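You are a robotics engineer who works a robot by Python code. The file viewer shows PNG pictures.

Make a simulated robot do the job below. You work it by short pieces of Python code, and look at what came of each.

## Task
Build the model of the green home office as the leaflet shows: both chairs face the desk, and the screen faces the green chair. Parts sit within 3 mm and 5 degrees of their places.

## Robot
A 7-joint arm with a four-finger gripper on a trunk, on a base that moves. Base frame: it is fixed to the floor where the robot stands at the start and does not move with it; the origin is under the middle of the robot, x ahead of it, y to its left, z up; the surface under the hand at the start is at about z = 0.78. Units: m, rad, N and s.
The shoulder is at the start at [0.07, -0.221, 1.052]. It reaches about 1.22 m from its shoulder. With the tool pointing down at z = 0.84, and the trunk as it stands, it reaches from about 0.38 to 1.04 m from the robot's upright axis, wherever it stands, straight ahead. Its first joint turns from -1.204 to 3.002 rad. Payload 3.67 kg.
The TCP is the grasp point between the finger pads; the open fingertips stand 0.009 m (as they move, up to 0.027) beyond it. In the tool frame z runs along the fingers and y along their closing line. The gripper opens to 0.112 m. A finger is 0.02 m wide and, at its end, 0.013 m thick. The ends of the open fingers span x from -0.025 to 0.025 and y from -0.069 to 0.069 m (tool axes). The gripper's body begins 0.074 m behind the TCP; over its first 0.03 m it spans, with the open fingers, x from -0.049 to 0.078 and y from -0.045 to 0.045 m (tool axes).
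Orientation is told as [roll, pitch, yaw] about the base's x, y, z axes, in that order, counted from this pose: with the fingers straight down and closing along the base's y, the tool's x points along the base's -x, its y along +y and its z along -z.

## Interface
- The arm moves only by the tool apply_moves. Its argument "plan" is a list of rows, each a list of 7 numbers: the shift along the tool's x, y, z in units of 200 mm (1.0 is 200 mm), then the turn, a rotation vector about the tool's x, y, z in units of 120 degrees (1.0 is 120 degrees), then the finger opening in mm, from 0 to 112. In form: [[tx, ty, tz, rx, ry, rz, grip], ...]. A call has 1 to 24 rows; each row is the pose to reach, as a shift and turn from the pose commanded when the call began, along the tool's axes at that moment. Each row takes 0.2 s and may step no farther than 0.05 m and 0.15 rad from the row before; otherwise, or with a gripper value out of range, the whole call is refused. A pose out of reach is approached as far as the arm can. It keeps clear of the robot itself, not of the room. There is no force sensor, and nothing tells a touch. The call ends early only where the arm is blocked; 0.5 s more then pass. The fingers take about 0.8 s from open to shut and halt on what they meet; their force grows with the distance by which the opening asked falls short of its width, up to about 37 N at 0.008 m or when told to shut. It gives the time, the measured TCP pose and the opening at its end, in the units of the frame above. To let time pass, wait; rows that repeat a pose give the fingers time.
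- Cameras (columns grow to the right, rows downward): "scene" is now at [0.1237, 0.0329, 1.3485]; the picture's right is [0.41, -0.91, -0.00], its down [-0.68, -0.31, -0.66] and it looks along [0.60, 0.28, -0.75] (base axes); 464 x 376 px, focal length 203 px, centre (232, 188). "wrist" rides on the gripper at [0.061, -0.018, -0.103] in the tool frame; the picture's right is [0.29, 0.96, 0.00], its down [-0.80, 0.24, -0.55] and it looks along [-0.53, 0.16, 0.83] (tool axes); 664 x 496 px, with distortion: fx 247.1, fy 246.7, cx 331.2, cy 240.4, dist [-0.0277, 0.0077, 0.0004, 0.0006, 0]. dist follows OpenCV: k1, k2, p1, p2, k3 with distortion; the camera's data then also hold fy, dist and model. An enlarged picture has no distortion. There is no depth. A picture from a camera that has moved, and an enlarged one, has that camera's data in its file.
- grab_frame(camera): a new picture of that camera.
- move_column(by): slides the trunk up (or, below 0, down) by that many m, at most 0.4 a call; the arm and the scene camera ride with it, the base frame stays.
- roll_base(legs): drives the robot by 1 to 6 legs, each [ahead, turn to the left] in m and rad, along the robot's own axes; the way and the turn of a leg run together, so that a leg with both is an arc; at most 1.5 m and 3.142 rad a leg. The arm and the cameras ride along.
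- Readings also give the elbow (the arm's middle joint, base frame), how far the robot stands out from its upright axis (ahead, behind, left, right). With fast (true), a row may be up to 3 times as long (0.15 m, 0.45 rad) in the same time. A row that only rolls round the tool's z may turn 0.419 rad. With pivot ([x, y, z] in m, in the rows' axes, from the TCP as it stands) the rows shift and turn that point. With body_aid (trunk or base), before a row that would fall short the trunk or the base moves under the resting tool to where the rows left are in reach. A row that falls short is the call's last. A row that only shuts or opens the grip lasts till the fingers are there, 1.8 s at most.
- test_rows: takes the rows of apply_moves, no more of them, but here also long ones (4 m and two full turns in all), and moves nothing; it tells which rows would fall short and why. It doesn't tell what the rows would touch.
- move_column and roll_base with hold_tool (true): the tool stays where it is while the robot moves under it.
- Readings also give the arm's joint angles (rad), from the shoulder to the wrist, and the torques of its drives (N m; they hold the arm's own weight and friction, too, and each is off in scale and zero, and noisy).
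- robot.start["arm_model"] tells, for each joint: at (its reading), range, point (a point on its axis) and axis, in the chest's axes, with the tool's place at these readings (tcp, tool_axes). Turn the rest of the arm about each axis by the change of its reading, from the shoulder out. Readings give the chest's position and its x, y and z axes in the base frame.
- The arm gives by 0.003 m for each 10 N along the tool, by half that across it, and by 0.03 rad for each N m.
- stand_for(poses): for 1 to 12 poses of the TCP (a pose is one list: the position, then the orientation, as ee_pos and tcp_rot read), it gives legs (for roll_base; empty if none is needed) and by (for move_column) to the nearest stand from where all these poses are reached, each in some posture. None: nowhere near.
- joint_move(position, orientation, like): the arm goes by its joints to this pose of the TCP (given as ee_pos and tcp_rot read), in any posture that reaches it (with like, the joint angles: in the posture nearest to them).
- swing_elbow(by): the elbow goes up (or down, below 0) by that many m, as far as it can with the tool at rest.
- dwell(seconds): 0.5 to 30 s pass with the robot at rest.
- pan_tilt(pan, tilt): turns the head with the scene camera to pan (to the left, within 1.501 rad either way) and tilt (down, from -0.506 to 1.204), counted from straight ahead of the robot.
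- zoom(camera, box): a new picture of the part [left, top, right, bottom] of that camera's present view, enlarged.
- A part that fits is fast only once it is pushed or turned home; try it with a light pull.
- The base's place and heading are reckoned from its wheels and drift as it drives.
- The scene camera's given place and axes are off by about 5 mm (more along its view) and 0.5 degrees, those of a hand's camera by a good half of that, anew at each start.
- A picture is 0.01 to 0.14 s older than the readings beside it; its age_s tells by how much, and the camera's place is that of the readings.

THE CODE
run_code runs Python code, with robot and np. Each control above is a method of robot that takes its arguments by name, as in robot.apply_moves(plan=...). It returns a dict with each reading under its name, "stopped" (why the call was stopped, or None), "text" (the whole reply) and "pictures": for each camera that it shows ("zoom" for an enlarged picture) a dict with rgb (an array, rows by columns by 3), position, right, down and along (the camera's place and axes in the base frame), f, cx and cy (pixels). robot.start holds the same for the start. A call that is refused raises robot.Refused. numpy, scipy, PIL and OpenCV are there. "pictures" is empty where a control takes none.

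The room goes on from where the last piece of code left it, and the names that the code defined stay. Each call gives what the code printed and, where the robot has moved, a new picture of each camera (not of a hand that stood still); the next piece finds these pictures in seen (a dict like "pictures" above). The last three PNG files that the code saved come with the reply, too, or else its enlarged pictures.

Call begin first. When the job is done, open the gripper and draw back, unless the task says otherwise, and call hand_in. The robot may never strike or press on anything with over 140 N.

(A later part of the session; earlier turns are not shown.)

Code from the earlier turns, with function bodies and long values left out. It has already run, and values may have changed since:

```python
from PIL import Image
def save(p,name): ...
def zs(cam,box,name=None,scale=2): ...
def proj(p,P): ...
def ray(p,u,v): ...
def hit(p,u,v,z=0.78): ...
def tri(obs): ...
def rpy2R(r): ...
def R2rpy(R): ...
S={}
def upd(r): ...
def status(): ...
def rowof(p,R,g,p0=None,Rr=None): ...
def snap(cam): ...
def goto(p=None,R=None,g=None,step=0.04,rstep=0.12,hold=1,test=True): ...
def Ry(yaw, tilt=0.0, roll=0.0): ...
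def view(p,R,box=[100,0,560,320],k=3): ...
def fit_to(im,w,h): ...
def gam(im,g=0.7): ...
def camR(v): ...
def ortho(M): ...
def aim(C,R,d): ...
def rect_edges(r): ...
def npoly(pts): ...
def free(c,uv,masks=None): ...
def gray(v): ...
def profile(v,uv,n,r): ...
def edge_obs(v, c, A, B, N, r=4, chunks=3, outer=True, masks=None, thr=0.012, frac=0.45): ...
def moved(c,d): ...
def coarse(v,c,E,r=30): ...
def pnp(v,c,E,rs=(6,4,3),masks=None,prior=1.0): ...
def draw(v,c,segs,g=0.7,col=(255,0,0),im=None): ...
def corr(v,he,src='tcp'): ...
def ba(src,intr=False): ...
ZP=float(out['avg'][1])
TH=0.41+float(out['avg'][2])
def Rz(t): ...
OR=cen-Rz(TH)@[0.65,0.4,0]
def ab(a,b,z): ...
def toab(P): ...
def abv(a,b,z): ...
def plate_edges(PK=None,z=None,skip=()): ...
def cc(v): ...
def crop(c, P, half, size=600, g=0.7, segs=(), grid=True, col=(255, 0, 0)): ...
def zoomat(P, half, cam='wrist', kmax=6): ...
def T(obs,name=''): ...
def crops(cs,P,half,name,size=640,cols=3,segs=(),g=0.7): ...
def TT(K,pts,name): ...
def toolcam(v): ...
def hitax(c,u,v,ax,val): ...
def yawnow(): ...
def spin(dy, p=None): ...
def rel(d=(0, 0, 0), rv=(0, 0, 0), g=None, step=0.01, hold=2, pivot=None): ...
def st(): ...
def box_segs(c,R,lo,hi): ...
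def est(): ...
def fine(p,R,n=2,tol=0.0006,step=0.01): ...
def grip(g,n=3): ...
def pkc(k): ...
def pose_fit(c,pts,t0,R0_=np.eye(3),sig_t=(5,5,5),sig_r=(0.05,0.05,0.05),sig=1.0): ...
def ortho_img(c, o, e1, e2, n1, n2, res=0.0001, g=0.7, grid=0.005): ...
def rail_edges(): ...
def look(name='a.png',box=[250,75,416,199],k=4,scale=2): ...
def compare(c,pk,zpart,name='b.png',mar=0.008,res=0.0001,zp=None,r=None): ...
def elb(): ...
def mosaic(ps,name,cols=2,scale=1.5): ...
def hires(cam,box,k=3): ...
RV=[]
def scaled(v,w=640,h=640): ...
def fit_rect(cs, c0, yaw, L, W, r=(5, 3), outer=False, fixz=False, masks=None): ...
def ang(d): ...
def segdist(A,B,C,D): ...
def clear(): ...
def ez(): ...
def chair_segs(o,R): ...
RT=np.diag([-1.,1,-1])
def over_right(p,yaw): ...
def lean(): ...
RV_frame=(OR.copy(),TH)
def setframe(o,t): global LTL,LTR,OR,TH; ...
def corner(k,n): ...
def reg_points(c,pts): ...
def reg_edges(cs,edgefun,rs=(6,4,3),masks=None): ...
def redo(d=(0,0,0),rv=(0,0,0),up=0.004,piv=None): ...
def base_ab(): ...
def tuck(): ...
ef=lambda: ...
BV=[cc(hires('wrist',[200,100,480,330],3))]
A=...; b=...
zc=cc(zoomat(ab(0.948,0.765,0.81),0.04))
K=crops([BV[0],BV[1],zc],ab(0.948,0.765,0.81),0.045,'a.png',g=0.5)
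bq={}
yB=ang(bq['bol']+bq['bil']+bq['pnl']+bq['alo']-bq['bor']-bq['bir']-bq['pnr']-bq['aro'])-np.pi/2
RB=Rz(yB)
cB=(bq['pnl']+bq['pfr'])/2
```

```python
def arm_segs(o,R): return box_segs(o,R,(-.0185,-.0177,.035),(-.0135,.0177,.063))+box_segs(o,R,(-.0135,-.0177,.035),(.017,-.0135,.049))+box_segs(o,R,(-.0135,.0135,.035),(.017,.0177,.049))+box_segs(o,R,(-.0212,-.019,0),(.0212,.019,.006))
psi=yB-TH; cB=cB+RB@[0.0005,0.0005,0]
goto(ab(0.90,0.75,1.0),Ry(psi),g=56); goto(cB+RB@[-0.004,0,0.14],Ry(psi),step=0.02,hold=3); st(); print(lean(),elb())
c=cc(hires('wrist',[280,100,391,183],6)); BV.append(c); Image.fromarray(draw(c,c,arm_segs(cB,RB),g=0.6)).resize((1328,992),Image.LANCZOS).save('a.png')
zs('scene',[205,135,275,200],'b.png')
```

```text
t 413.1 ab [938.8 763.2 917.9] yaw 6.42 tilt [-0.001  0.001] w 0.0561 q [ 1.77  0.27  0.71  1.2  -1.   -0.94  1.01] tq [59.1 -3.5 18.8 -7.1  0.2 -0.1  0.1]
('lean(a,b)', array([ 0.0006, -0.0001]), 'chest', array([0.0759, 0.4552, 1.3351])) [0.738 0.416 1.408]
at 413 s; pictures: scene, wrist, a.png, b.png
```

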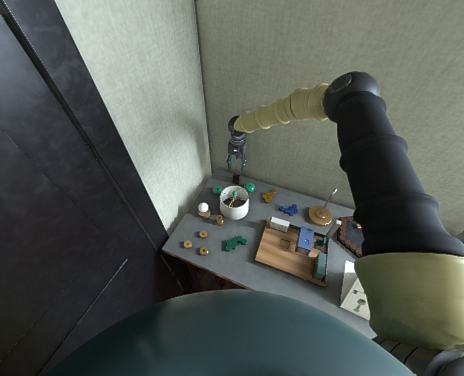

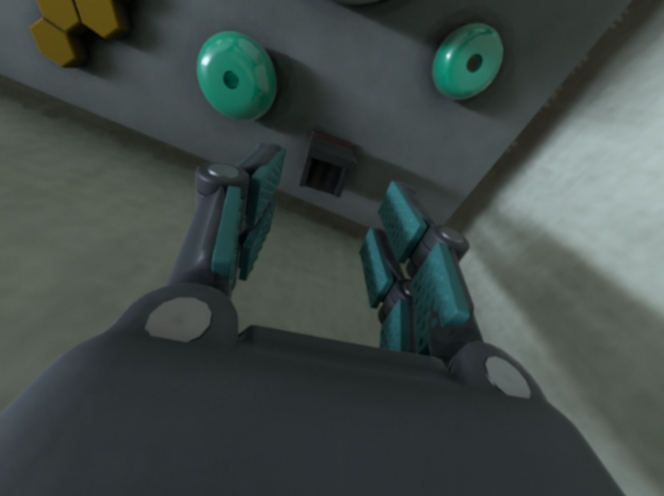

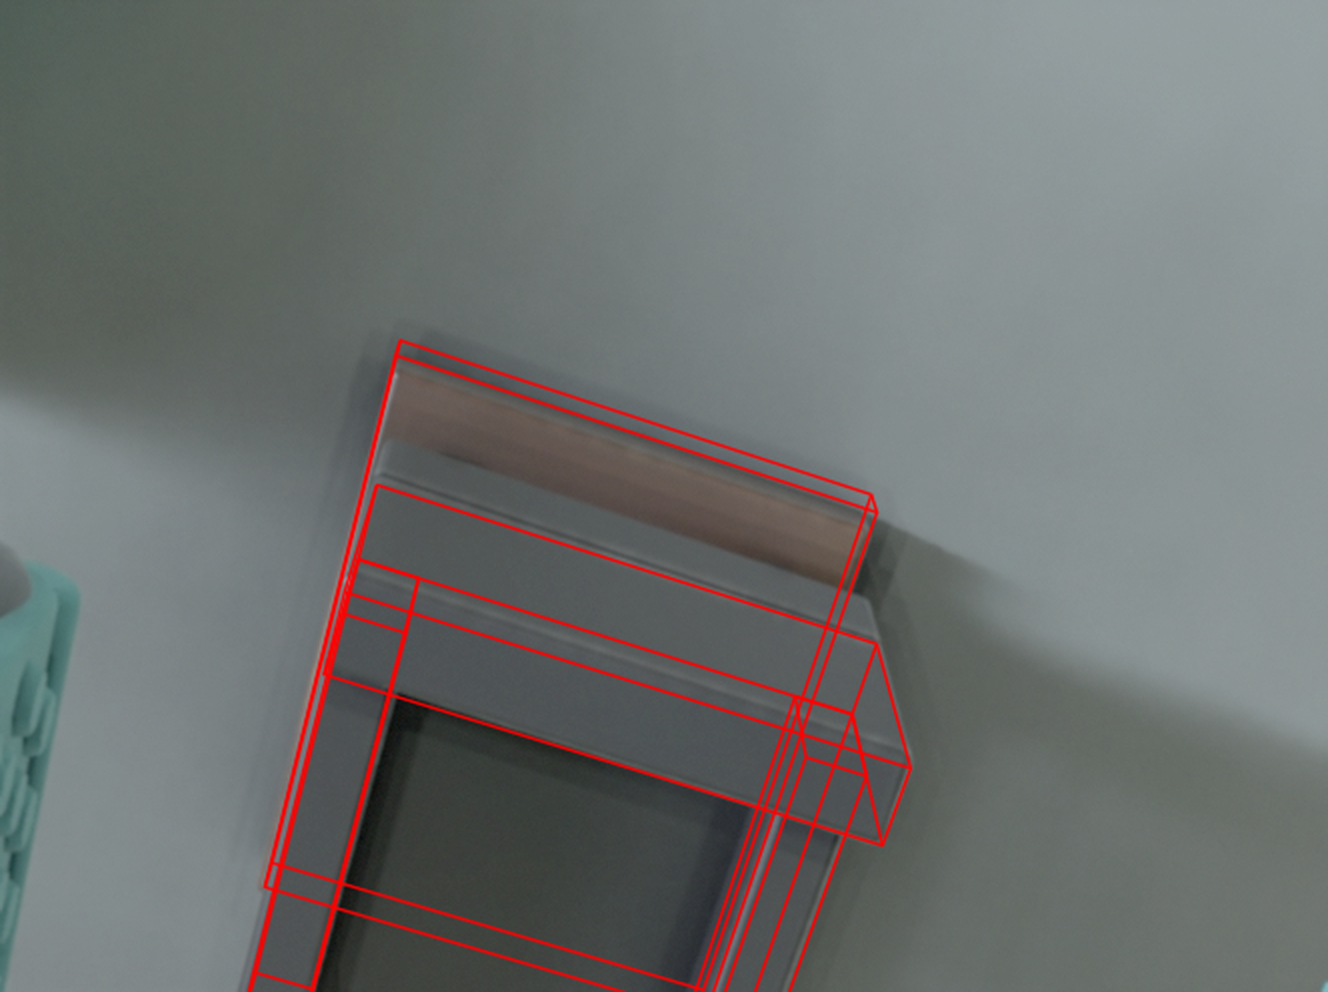

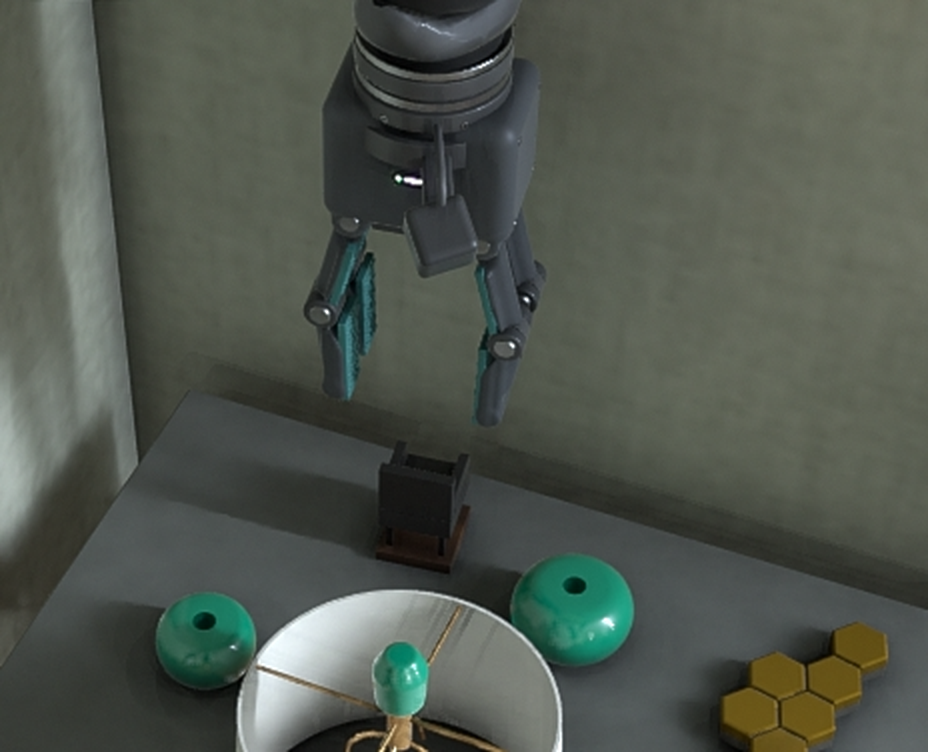

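```python
cB2=cB+RB@[0.001,0,0]
goto(cB2+RB@[-0.002,0,0.095],Ry(psi),step=0.015,hold=1); fine(cB2+RB@[-0.002,0,0.059],Ry(psi),n=3,step=0.008); grip(40); grip(25); st()
pe,Re=est(); hold_dz=pe[2]-0.7796; print(hold_dz)
rel((0,0,0.02),step=0.007,hold=0); goto(S['p']+Rz(TH)@[-0.02,0,0.15],step=0.025,hold=2); st()
c1=cc(hires('wrist',[270,110,436,234],4)); tc=toolcam(c1)
Image.fromarray(draw(tc,tc,arm_segs(np.array([-0.001,0,hold_dz]),RT),g=0.6)).resize((1328,992),Image.LANCZOS).save('a.png')
```

```text
fine err mm [ 0.2 -0.2 -1.8] rot [ 0.0022 -0.0004  0.0035]
t 419.8 ab [940.7 762.2 838.1] yaw 6.64 tilt [-0.004  0.001] w 0.0358 q [ 1.63  0.24  0.72  1.08 -1.04 -0.89  0.98] tq [59.  -1.9 17.6 -6.9  0.2 -0.1  0.1]
0.05779869522058634
t 422.8 ab [ 920.3  761.8 1007.7] yaw 6.64 tilt [-0.002  0.001] w 0.0358 q [ 1.88  0.3   0.74  1.31 -1.   -0.99  1.06] tq [57.4 -4.7 21.  -7.5  0.2 -0.2  0.1]
at 423 s; pictures: scene, wrist, a.png
```

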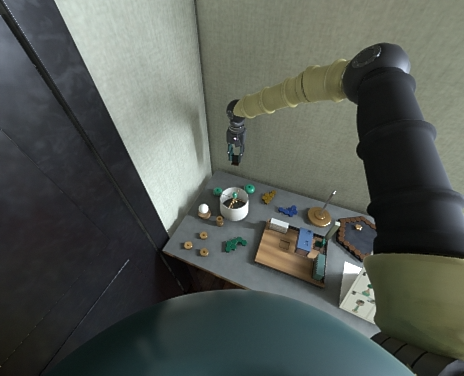

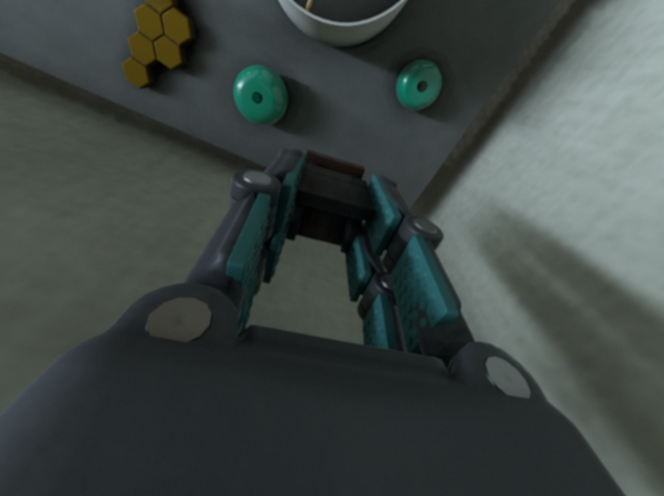

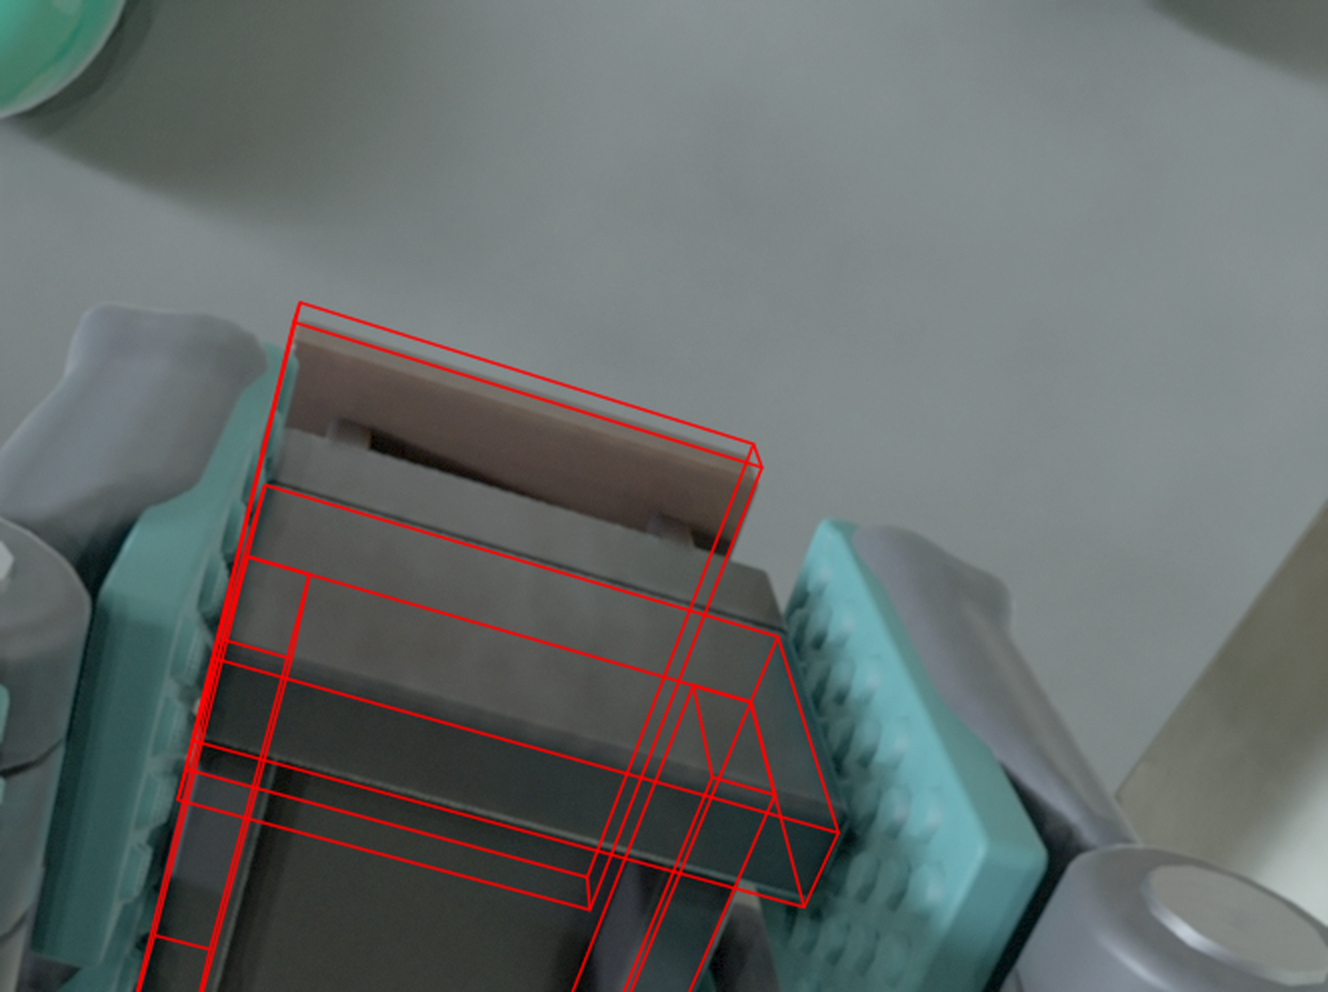

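```python
tgt=ab(*(pkc('bc')+[0,0.0032]),ZP+hold_dz+0.004)
goto(ab(0.88,0.72,1.05)); goto(np.r_[tgt[:2],1.03]); st(); upd(robot.swing_elbow(by=0.15)); st(); print(clear())
goto(np.r_[tgt[:2],0.96],Ry(-np.pi/2)); st(); print(clear())
goto(tgt+[0,0,0.015],Ry(-np.pi/2),step=0.02,hold=2); fine(tgt,Ry(-np.pi/2),step=0.004,n=2); st(); print(clear())
c=cc(hires('wrist',[280,110,391,193],6)); pe,Re=est(); print(toab(pe))
compare(c,'bc',pe[2]-hold_dz+0.0060,r=[633,672,448,453],res=0.00005,mar=0.006)
```

```text
t 427.3 ab [ 652.4  435.  1027.5] yaw 6.47 tilt [ 0.002 -0.003] w 0.0358 q [ 2.41  0.72  0.26  2.36 -1.55 -0.7   1.58] tq [ 33.  -24.2  16.1  -1.9   0.2  -0.    0.1]
t 429.3 ab [ 652.6  435.3 1028. ] yaw 6.47 tilt [-0.    -0.003] w 0.0358 q [ 2.46  0.22 -0.04  2.36 -1.08 -0.17  1.26] tq [ 37.2 -10.5   5.   -3.1   0.1  -0.2   0.1]
('elbow', array([0.599, 0.345, 1.717]), 'forearm-leaflet', np.float64(0.316), 'hand-leaflet', np.float64(0.252))
t 433.5 ab [652.5 433.7 958.7] yaw -89.73 tilt [ 0.001 -0.003] w 0.0358 q [ 2.3   0.1  -0.09  2.32 -0.16  0.03  2.07] tq [40.2 -7.6  1.1 -1.7  0.3 -0.   0.1]
('elbow', array([0.632, 0.43 , 1.661]), 'forearm-leaflet', np.float64(0.279), 'hand-leaflet', np.float64(0.25))
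fine err mm [ 0.6  1.2 -0.2] rot [-0.0033  0.0018 -0.002 ]
t 437.0 ab [653.3 434.9 865.6] yaw -90.07 tilt [ 0.003 -0.003] w 0.0358 q [ 2.08  0.09 -0.08  2.22 -0.16  0.14  2.09] tq [42.7 -4.8  1.  -0.3  0.1 -0.2  0.1]
('elbow', array([0.679, 0.456, 1.565]), 'forearm-leaflet', np.float64(0.254), 'hand-leaflet', np.float64(0.252))
[0.65321707 0.43572176 0.86569647]
at 437 s; pictures: scene, wrist, b.png
```

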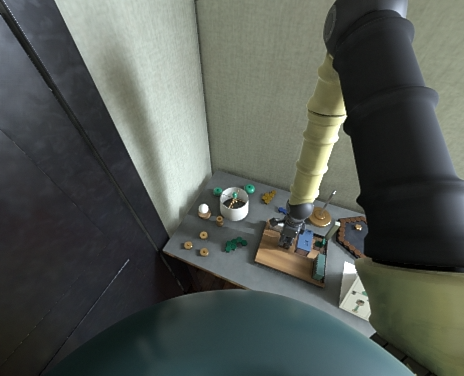

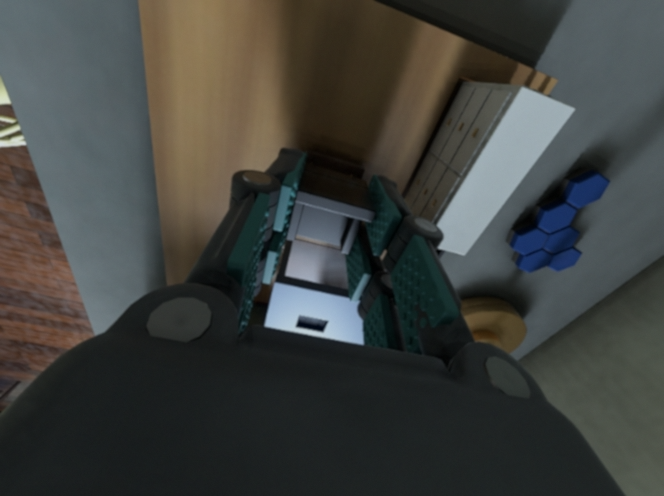

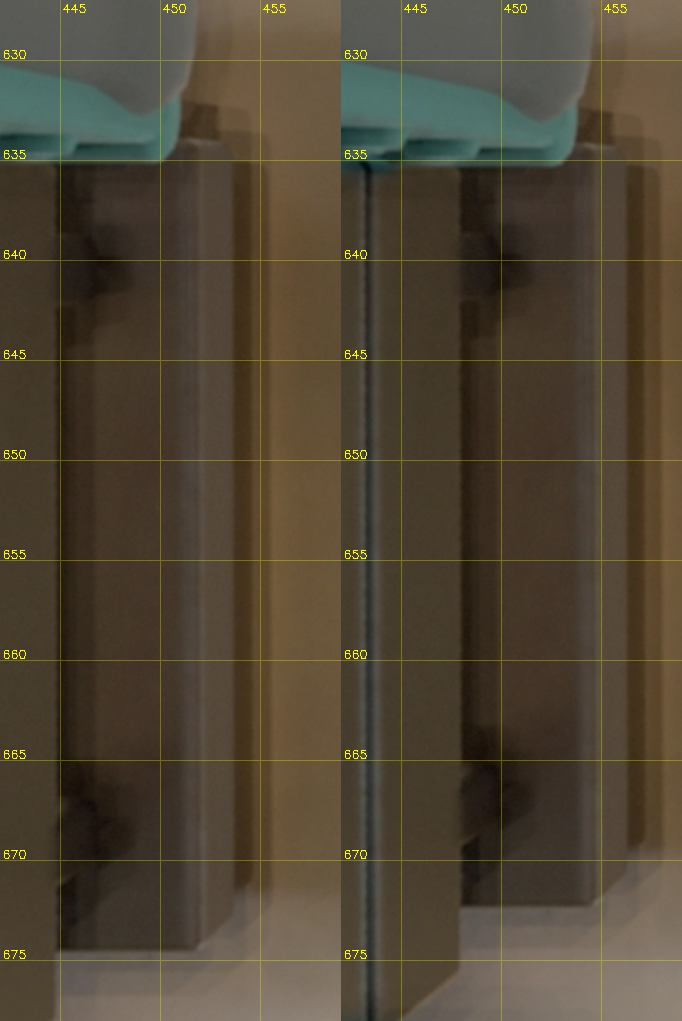

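```python
rel((-0.0013,-0.0022,-0.0015),step=0.002,hold=3); st()
def cmp2(c,zp,zpart,r,name='b.png',g=0.5,res=0.00005,mar=0.005):
    r=np.array(r)/1e3; ims=[ortho_img(c,ab(0,0,z),Rz(TH)@[0,1,0],Rz(TH)@[1,0,0],(r[2]-mar,r[3]+mar),(r[0]-mar,r[1]+mar),res,g=g) for z in (zp,zpart)]
    Image.fromarray(np.concatenate(ims,0 if ims[0].shape[0]<ims[0].shape[1] else 1)).save(name)
c=cc(hires('wrist',[280,110,391,193],6)); pe,Re=est(); print(toab(pe))
cmp2(c,ZP,pe[2]-hold_dz+0.006,[633,672,450,453])
```

```text
t 438.1 ab [651.4 433.  864.3] yaw -90.07 tilt [ 0.003 -0.003] w 0.0358 q [ 2.08  0.09 -0.09  2.22 -0.22  0.15  2.14] tq [42.4 -5.1  0.4 -0.5  0.2 -0.1  0.1]
[0.65100759 0.43307924 0.86466834]
at 438 s; pictures: scene, wrist, b.png
```

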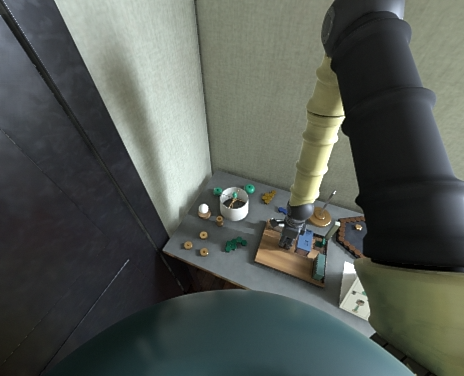

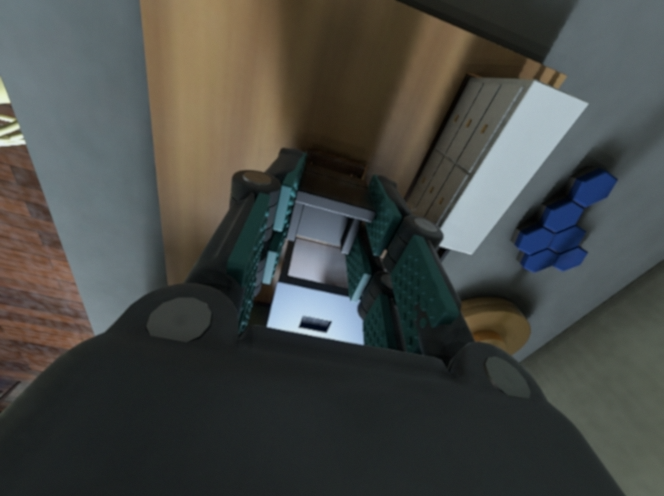

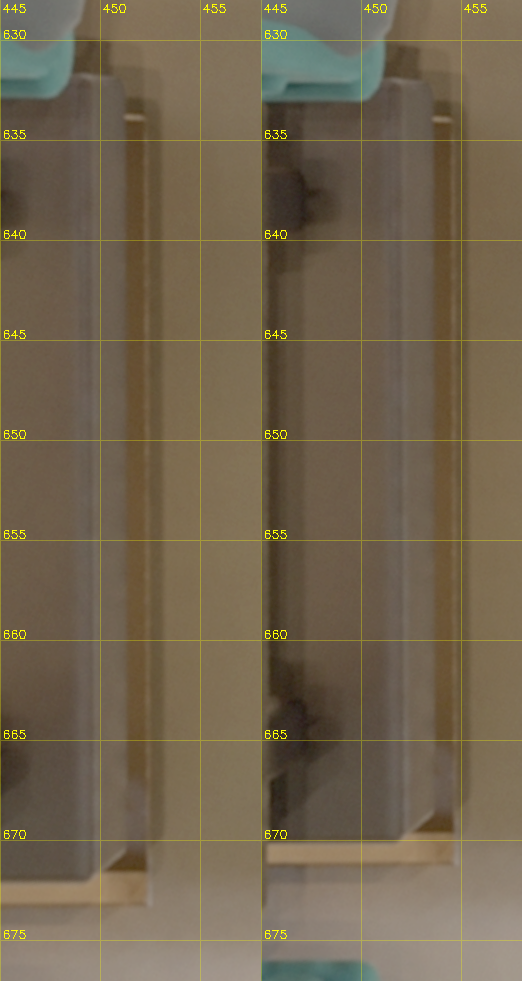

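```python
rel((0.0021,-0.0001,-0.001),step=0.002,hold=3); st()
c=cc(hires('wrist',[280,110,391,193],6)); pe,Re=est(); print(toab(pe))
cmp2(c,ZP,pe[2]-hold_dz+0.006,[633,672,450,453])
```

```text
t 439.2 ab [653.7 433.7 863. ] yaw -90.07 tilt [ 0.003 -0.003] w 0.0358 q [ 2.08  0.09 -0.09  2.22 -0.22  0.15  2.14] tq [42.6 -5.8  0.4 -0.4  0.2 -0.1  0.1]
[0.65362745 0.43342822 0.86344722]
at 439 s; pictures: scene, wrist, b.png
```

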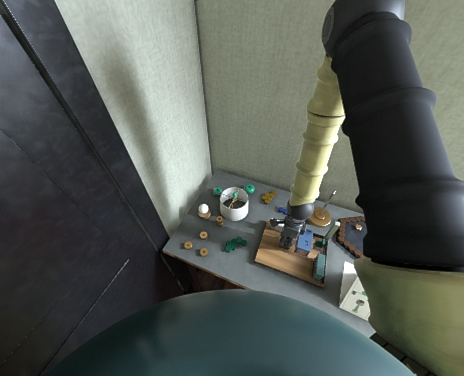

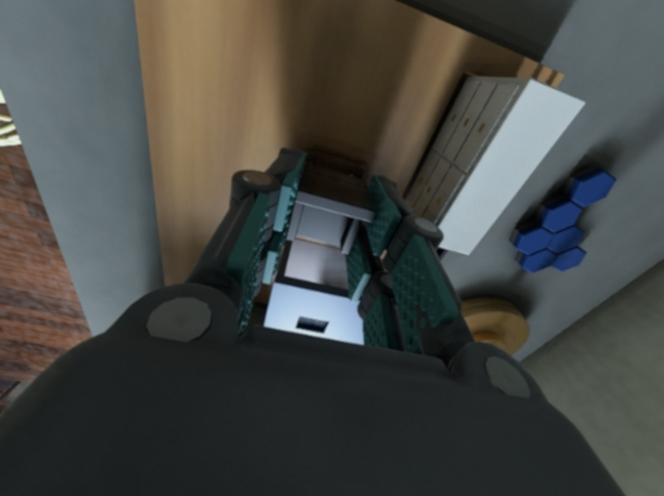

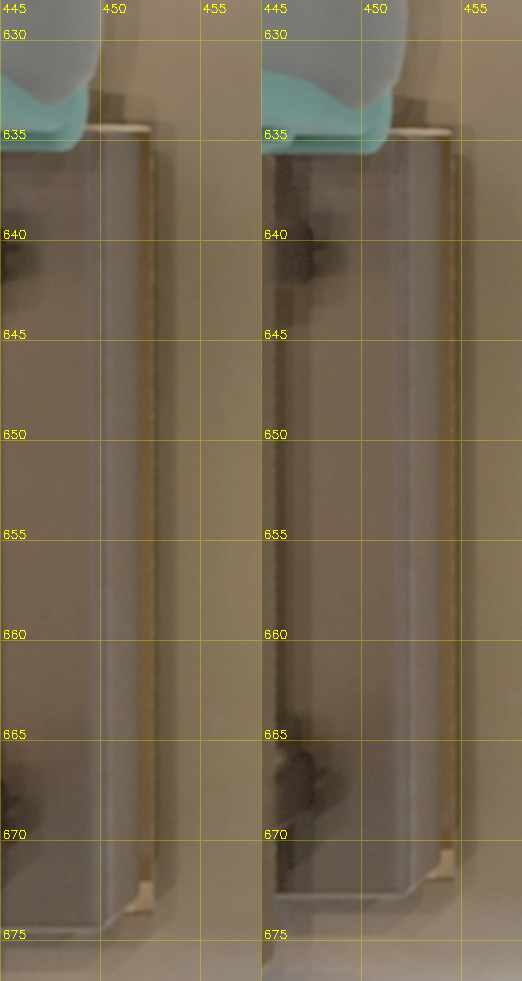

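```python
rel((0.0001,-0.0003,-0.001),hold=0); rel((0,0,-0.003),step=0.001,hold=2); st(); c1=cc(hires('wrist',[280,110,391,193],6)); print(ez())
mosaic([gam(c1['rgb'],0.5)],'a.png',1,1.5); print('target z',798.2+hold_dz*1e3)
```

```text
t 441.0 ab [655.1 433.4 858.4] yaw -90.07 tilt [ 0.004 -0.003] w 0.0358 q [ 2.07  0.09 -0.09  2.21 -0.22  0.15  2.14] tq [43.7 -5.8  0.4 -0.5  0.2  0.   0.1]
[654.1 433.6 858.7]
target z 855.9986952205863
at 441 s; pictures: scene, wrist, a.png
```

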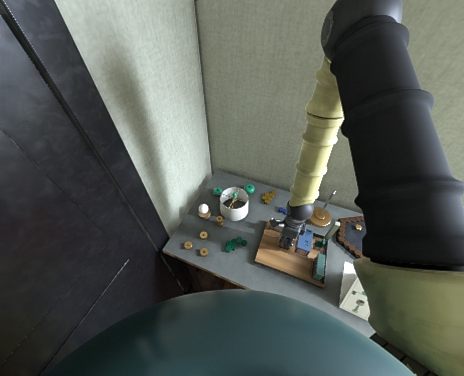

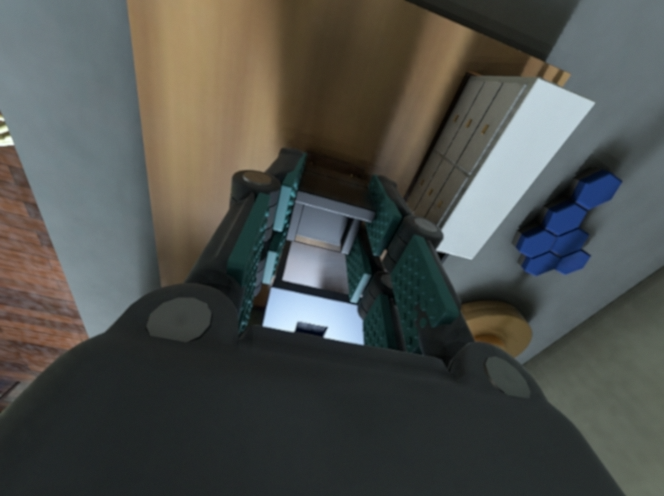

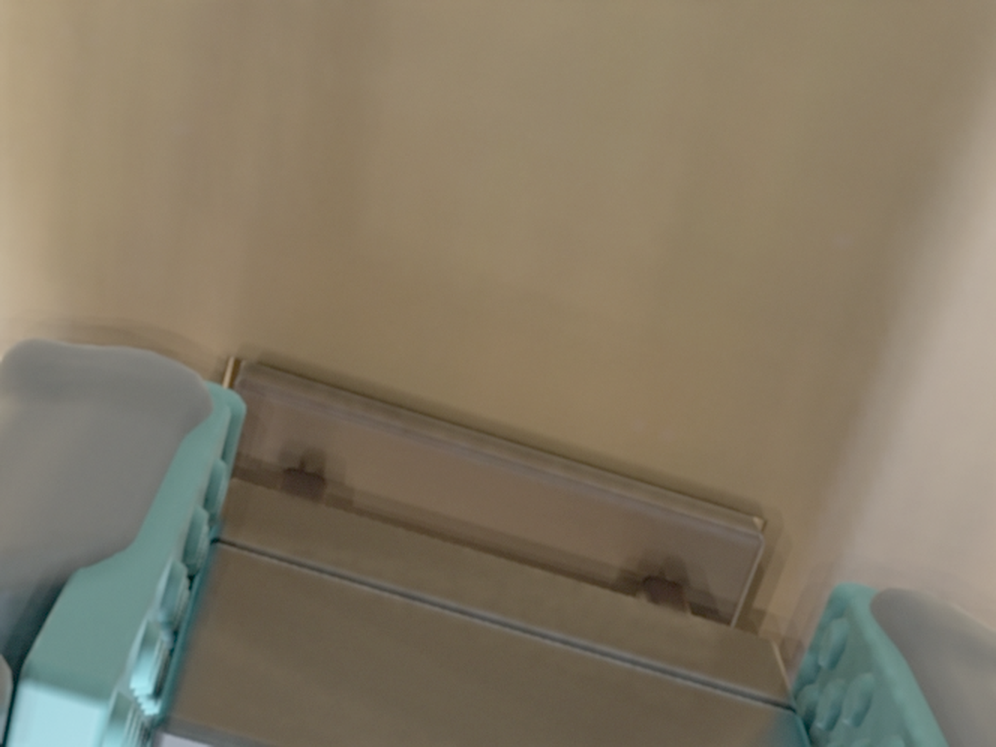

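```python
rel((0,0,-0.003),step=0.001,hold=2); st(); print(ez()); rel((0,0,-0.0015),hold=2); st(); print(ez()); rel((0,0,0.001),hold=1)
grip(45); rel((0,0,0.06),step=0.015,hold=0); goto(ab(0.64,0.44,1.0),g=112,hold=3); st(); print(clear())
c=cc(hires('wrist',[150,40,482,288],3))
Image.fromarray(draw(c,c,arm_segs(ab(*(pkc('bc')+[0,0.0021]),0.7981),Rz(TH-np.pi/2))[:36]+box_segs(ab(*pkc('de'),0.7981),Rz(TH),(-.05,-.027,0.058),(.05,.027,0.058))+[(e[2],e[3]) for e in ef()])).save('a.png')
```

```text
t 442.1 ab [654.3 432.7 856.2] yaw -90.07 tilt [ 0.003 -0.003] w 0.0358 q [ 2.06  0.09 -0.09  2.21 -0.21  0.15  2.14] tq [43.8 -5.4  1.  -0.1 -0.  -0.   0.1]
[653.7 433.1 856.3]
t 443.0 ab [653.5 431.8 856. ] yaw -89.73 tilt [-0.    -0.002] w 0.0358 q [ 2.06  0.09 -0.09  2.21 -0.22  0.16  2.13] tq [43.4 -5.3 -0.1 -0.7  0.1  0.   0.1]
[652.7 432.6 855.4]
t 447.2 ab [642.7 442.3 999.7] yaw -89.96 tilt [-0.001 -0.002] w 0.1117 q [ 2.39  0.08 -0.08  2.36 -0.16 -0.03  2.09] tq [37.  -6.8  1.3 -2.6  0.2 -0.   0.2]
('elbow', array([0.597, 0.423, 1.7  ]), 'forearm-leaflet', np.float64(0.305), 'hand-leaflet', np.float64(0.258))
at 447 s; pictures: scene, wrist, a.png
```

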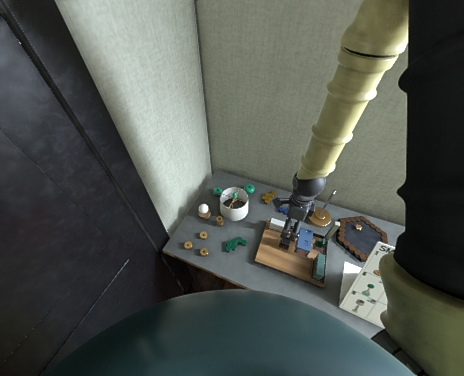

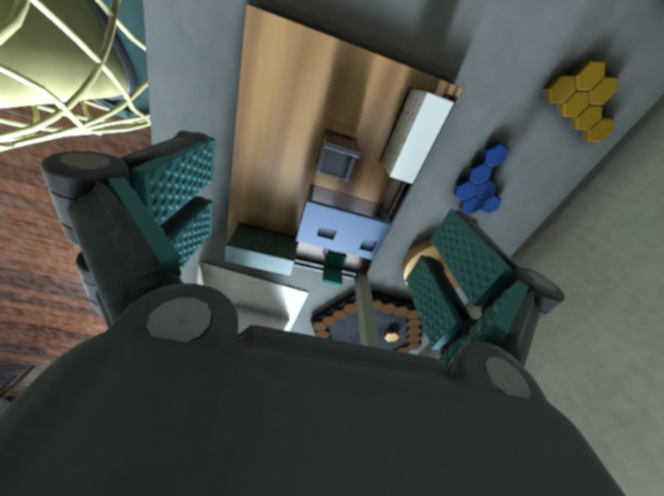

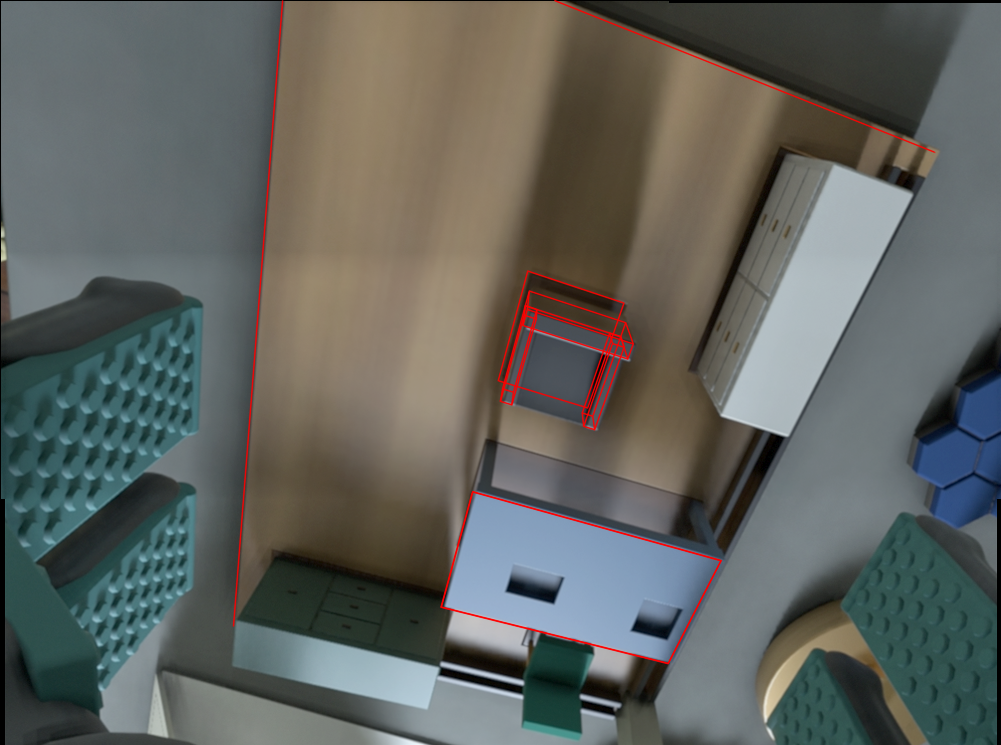

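```python
q,h=base_ab(); goto(ab(0.66,0.40,1.1),Ry(h)); tuck(); q,h=base_ab(); print(q,h)
r=upd(robot.roll_base(legs=[[0,float(-np.pi/2-h)],[0.44,0],[0,float(np.pi/2+0.03)]])); print(base_ab(),lean(),r['stopped']); st()
goto(ab(0.62,0.1,1.2),Ry(0)); goto(ab(0.64,0.42,1.16)); print(clear()); goto(ab(0.63,0.42,1.02),hold=3); st(); print(clear(),lean())
upd(robot.pan_tilt(pan=0.4,tilt=0.9))
c=cc(hires('wrist',[100,0,560,320],3))
def top_edges():
    E=plate_edges(skip=('dr','ca','gc','de','bc')); r=np.array([633.6,733.6,329.75,383.75])
    E+=[('pl',j,ab(p[0]/1e3,p[1]/1e3,0.856),ab(q[0]/1e3,q[1]/1e3,0.856),Rz(TH)@[n[0],n[1],0.]) for j,(p,q,n) in enumerate(rect_edges(r))]
    return E
Image.fromarray(draw(c,c,[(e[2],e[3]) for e in top_edges()])).save('a.png')
```

```text
t 453.4 ab [ 656.8  411.1 1199.6] yaw 26.93 tilt [0.    0.005] w 0.1117 q [ 2.88  0.56  0.07  2.38 -0.91 -0.74  0.69] tq [ 26.  -26.4  13.4  -6.8   0.2  -0.1   0. ]
[0.496 0.111 1.763] [0.57, 0.28, 0.3, 0.587] ('lean(a,b)', array([0.0005, 0.0001]), 'chest', array([0.0766, 0.4551, 1.3444]))
[0.07576949 0.45473658] 0.4659678340568696
(array([0.09728451, 0.02500306]), 0.035967834056869596) ('lean(a,b)', array([ 0.0004, -0.0003]), 'chest', array([0.0972, 0.0243, 1.3456])) None
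t 465.2 ab [ 607.  -262.  1199.1] yaw 1.89 tilt [-0.003  0.005] w 0.1117 q [ 2.88  0.56  0.07  2.38 -0.92 -0.74  0.69] tq [ 25.6 -26.4  13.3  -7.4   0.2  -0.1   0.1]
('elbow', array([0.555, 0.018, 1.63 ]), 'forearm-leaflet', np.float64(0.396), 'hand-leaflet', np.float64(0.254))
t 472.8 ab [ 628.9  419.3 1018.7] yaw 0.17 tilt [ 0.001 -0.002] w 0.1117 q [ 1.96 -0.33  1.01  1.53 -1.09 -0.95  1.63] tq [43.1 15.2 21.4 -6.9  0.2 -0.1  0.1]
('elbow', array([0.62 , 0.018, 1.505]), 'forearm-leaflet', np.float64(0.281), 'hand-leaflet', np.float64(0.235)) ('lean(a,b)', array([0.0004, 0.    ]), 'chest', array([0.0973, 0.0248, 1.3462]))
at 474 s; pictures: scene, wrist, a.png
```

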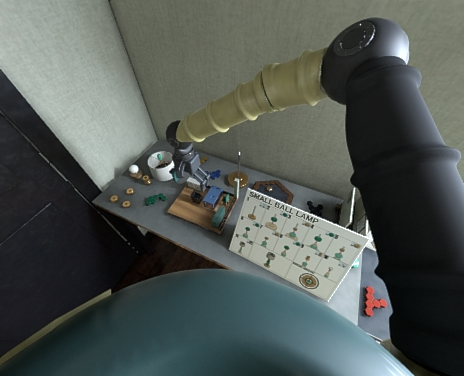

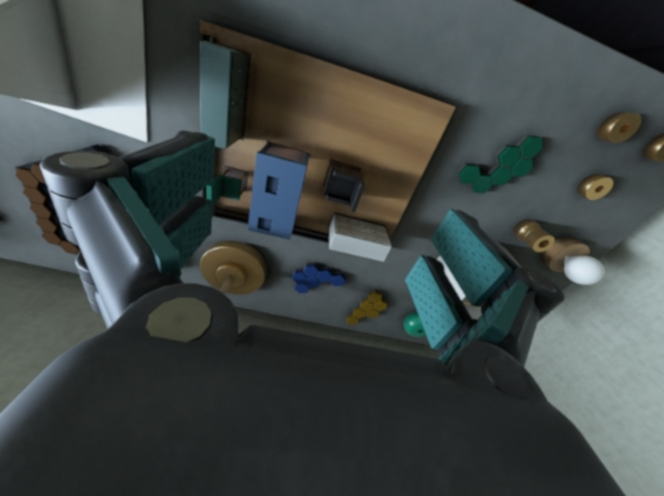

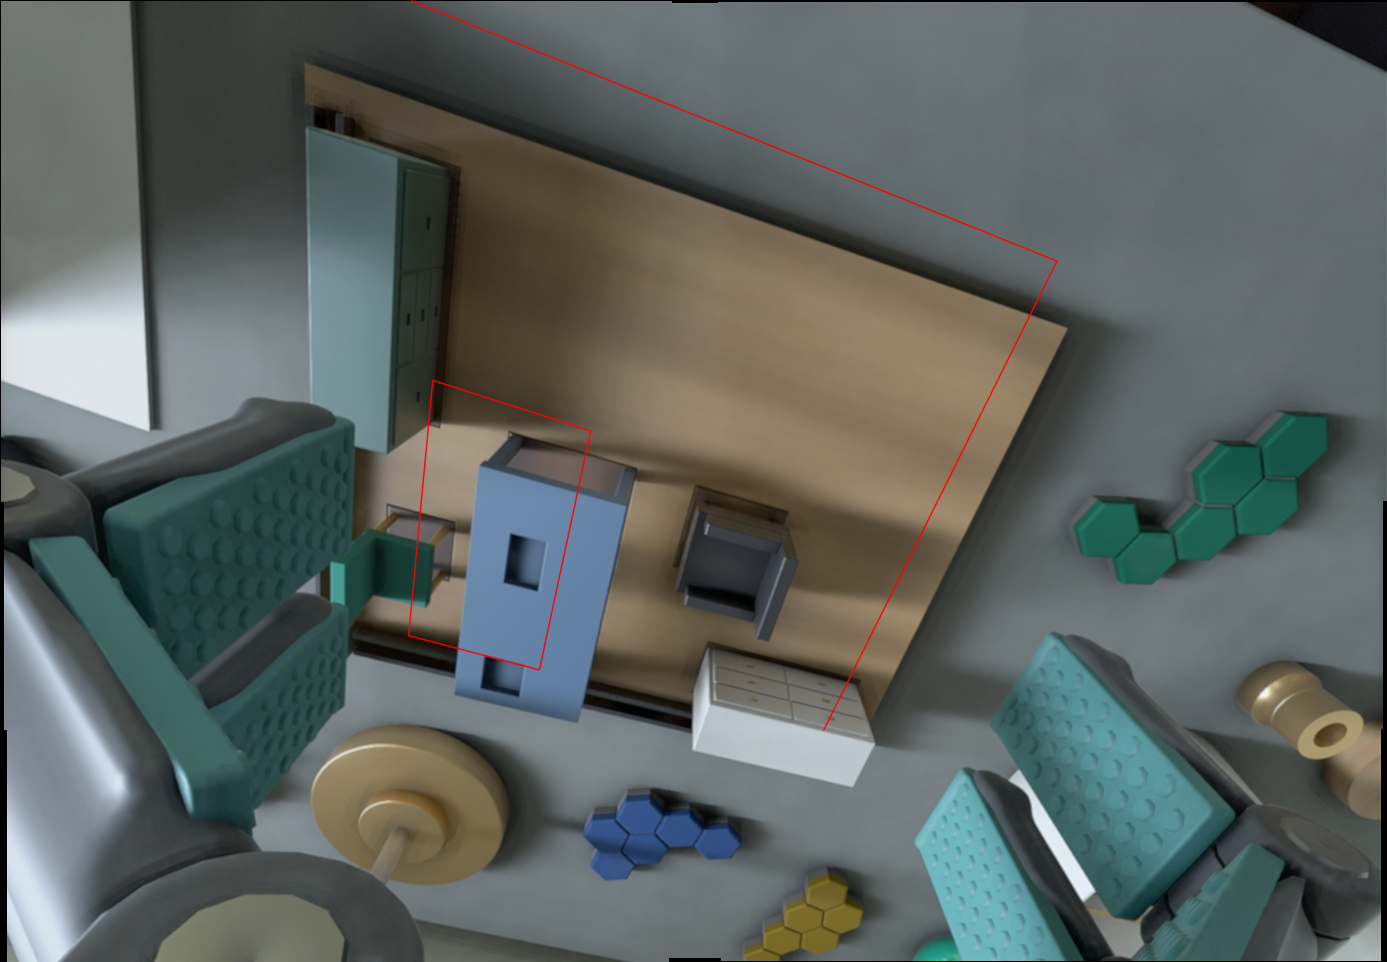

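```python
reg_points(c,[('pl_nl',(1068,329)),('pl_nr',(305,63)),('de_nr',(509,433)),('de_nl',(637,469)),('dr_nr',(707,642)),('gc_nr',(387,504))])
W_=[c]
for a,b,yaw in [(0.65,0.39,1.57),(0.67,0.39,3.0)]:
    W_.append(cc(view(ab(a,b,1.01),Ry(yaw)))); st(); print(clear())
reg_edges(W_,top_edges); print(base_ab())
ZD=0.856
LP=fit_rect(W_,ab(0.6836+0.0351,0.35675-0.00805,ZD),TH,0.017,0.017,r=(4,3),outer=True,fixz=True)
MP=fit_rect(W_,ab(0.6836-0.0183,0.35675-0.00595,ZD),TH,0.0214,0.014,r=(4,3),outer=True,fixz=True)
fit_rect(W_,ab(0.6836,0.35675,ZD),TH,0.1,0.054,r=(4,3))
mosaic([fit_to(draw(w,w,[(e[2],e[3]) for e in top_edges()+rail_edges()]),660,460) for w in W_],'a.png',3,1)
def oldview(v):
    # a picture from the first stand, moved into today's base frame
    o0,t0=RV_frame; Rr=Rz(TH-t0); o=dict(v); o.update(position=OR+Rr@(v['position']-o0),right=Rr@v['right'],down=Rr@v['down'],along=Rr@v['along']); return o
RV2=[oldview(v) for v in RV]
K=crops(RV2,ab(0.64,-0.662,0.81),0.045,'b.png',g=1)
```

```text
dyaw 0.024711084981198894 res [ 1.  -0.4  0.3  0.3 -0.4 -0.2 -0.1  0.1 -0.5 -0.1 -0.2  0.2]
t 478.5 ab [ 651.1  391.9 1008.9] yaw 89.63 tilt [0.003 0.001] w 0.1117 q [ 1.78 -0.23  1.12  1.47 -1.28 -1.11  0.03] tq [47.2  7.3 25.1 -4.7  0.1 -0.1  0.2]
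('elbow', array([ 0.626, -0.045,  1.434]), 'forearm-leaflet', np.float64(0.244), 'hand-leaflet', np.float64(0.208))
t 481.9 ab [ 668.2  389.2 1009.8] yaw 172.03 tilt [-0.003 -0.006] w 0.1117 q [ 1.69 -0.19  1.21  1.43 -1.38 -1.21 -1.42] tq [48.4  2.6 26.6 -3.6  0.2 -0.1  0.2]
('elbow', array([ 0.637, -0.063,  1.396]), 'forearm-leaflet', np.float64(0.234), 'hand-leaflet', np.float64(0.208))
shift [0.34 0.21] dyaw 0.0017 n [18, 18, 16] med 0.35
shift [0.05 0.02] dyaw -0.0001 n [18, 18, 16] med 0.36
shift [0.09 0.04] dyaw -0.0001 n [18, 18, 16] med 0.34
(array([0.06469559, 0.02160612]), 0.009748661514084933)
centre [718.8 349.2 856. ] yaw 0.32 L,W [16.6 16.4] n 36 med 1.16
centre [665.8 351.  856. ] yaw -0.15 L,W [20.5 13. ] n 36 med 0.55
centre [683.7 356.9 855.9] yaw 0.14 L,W [100.4  54.3] n 36 med 1.4
at 482 s; pictures: scene, wrist, a.png, b.png
```

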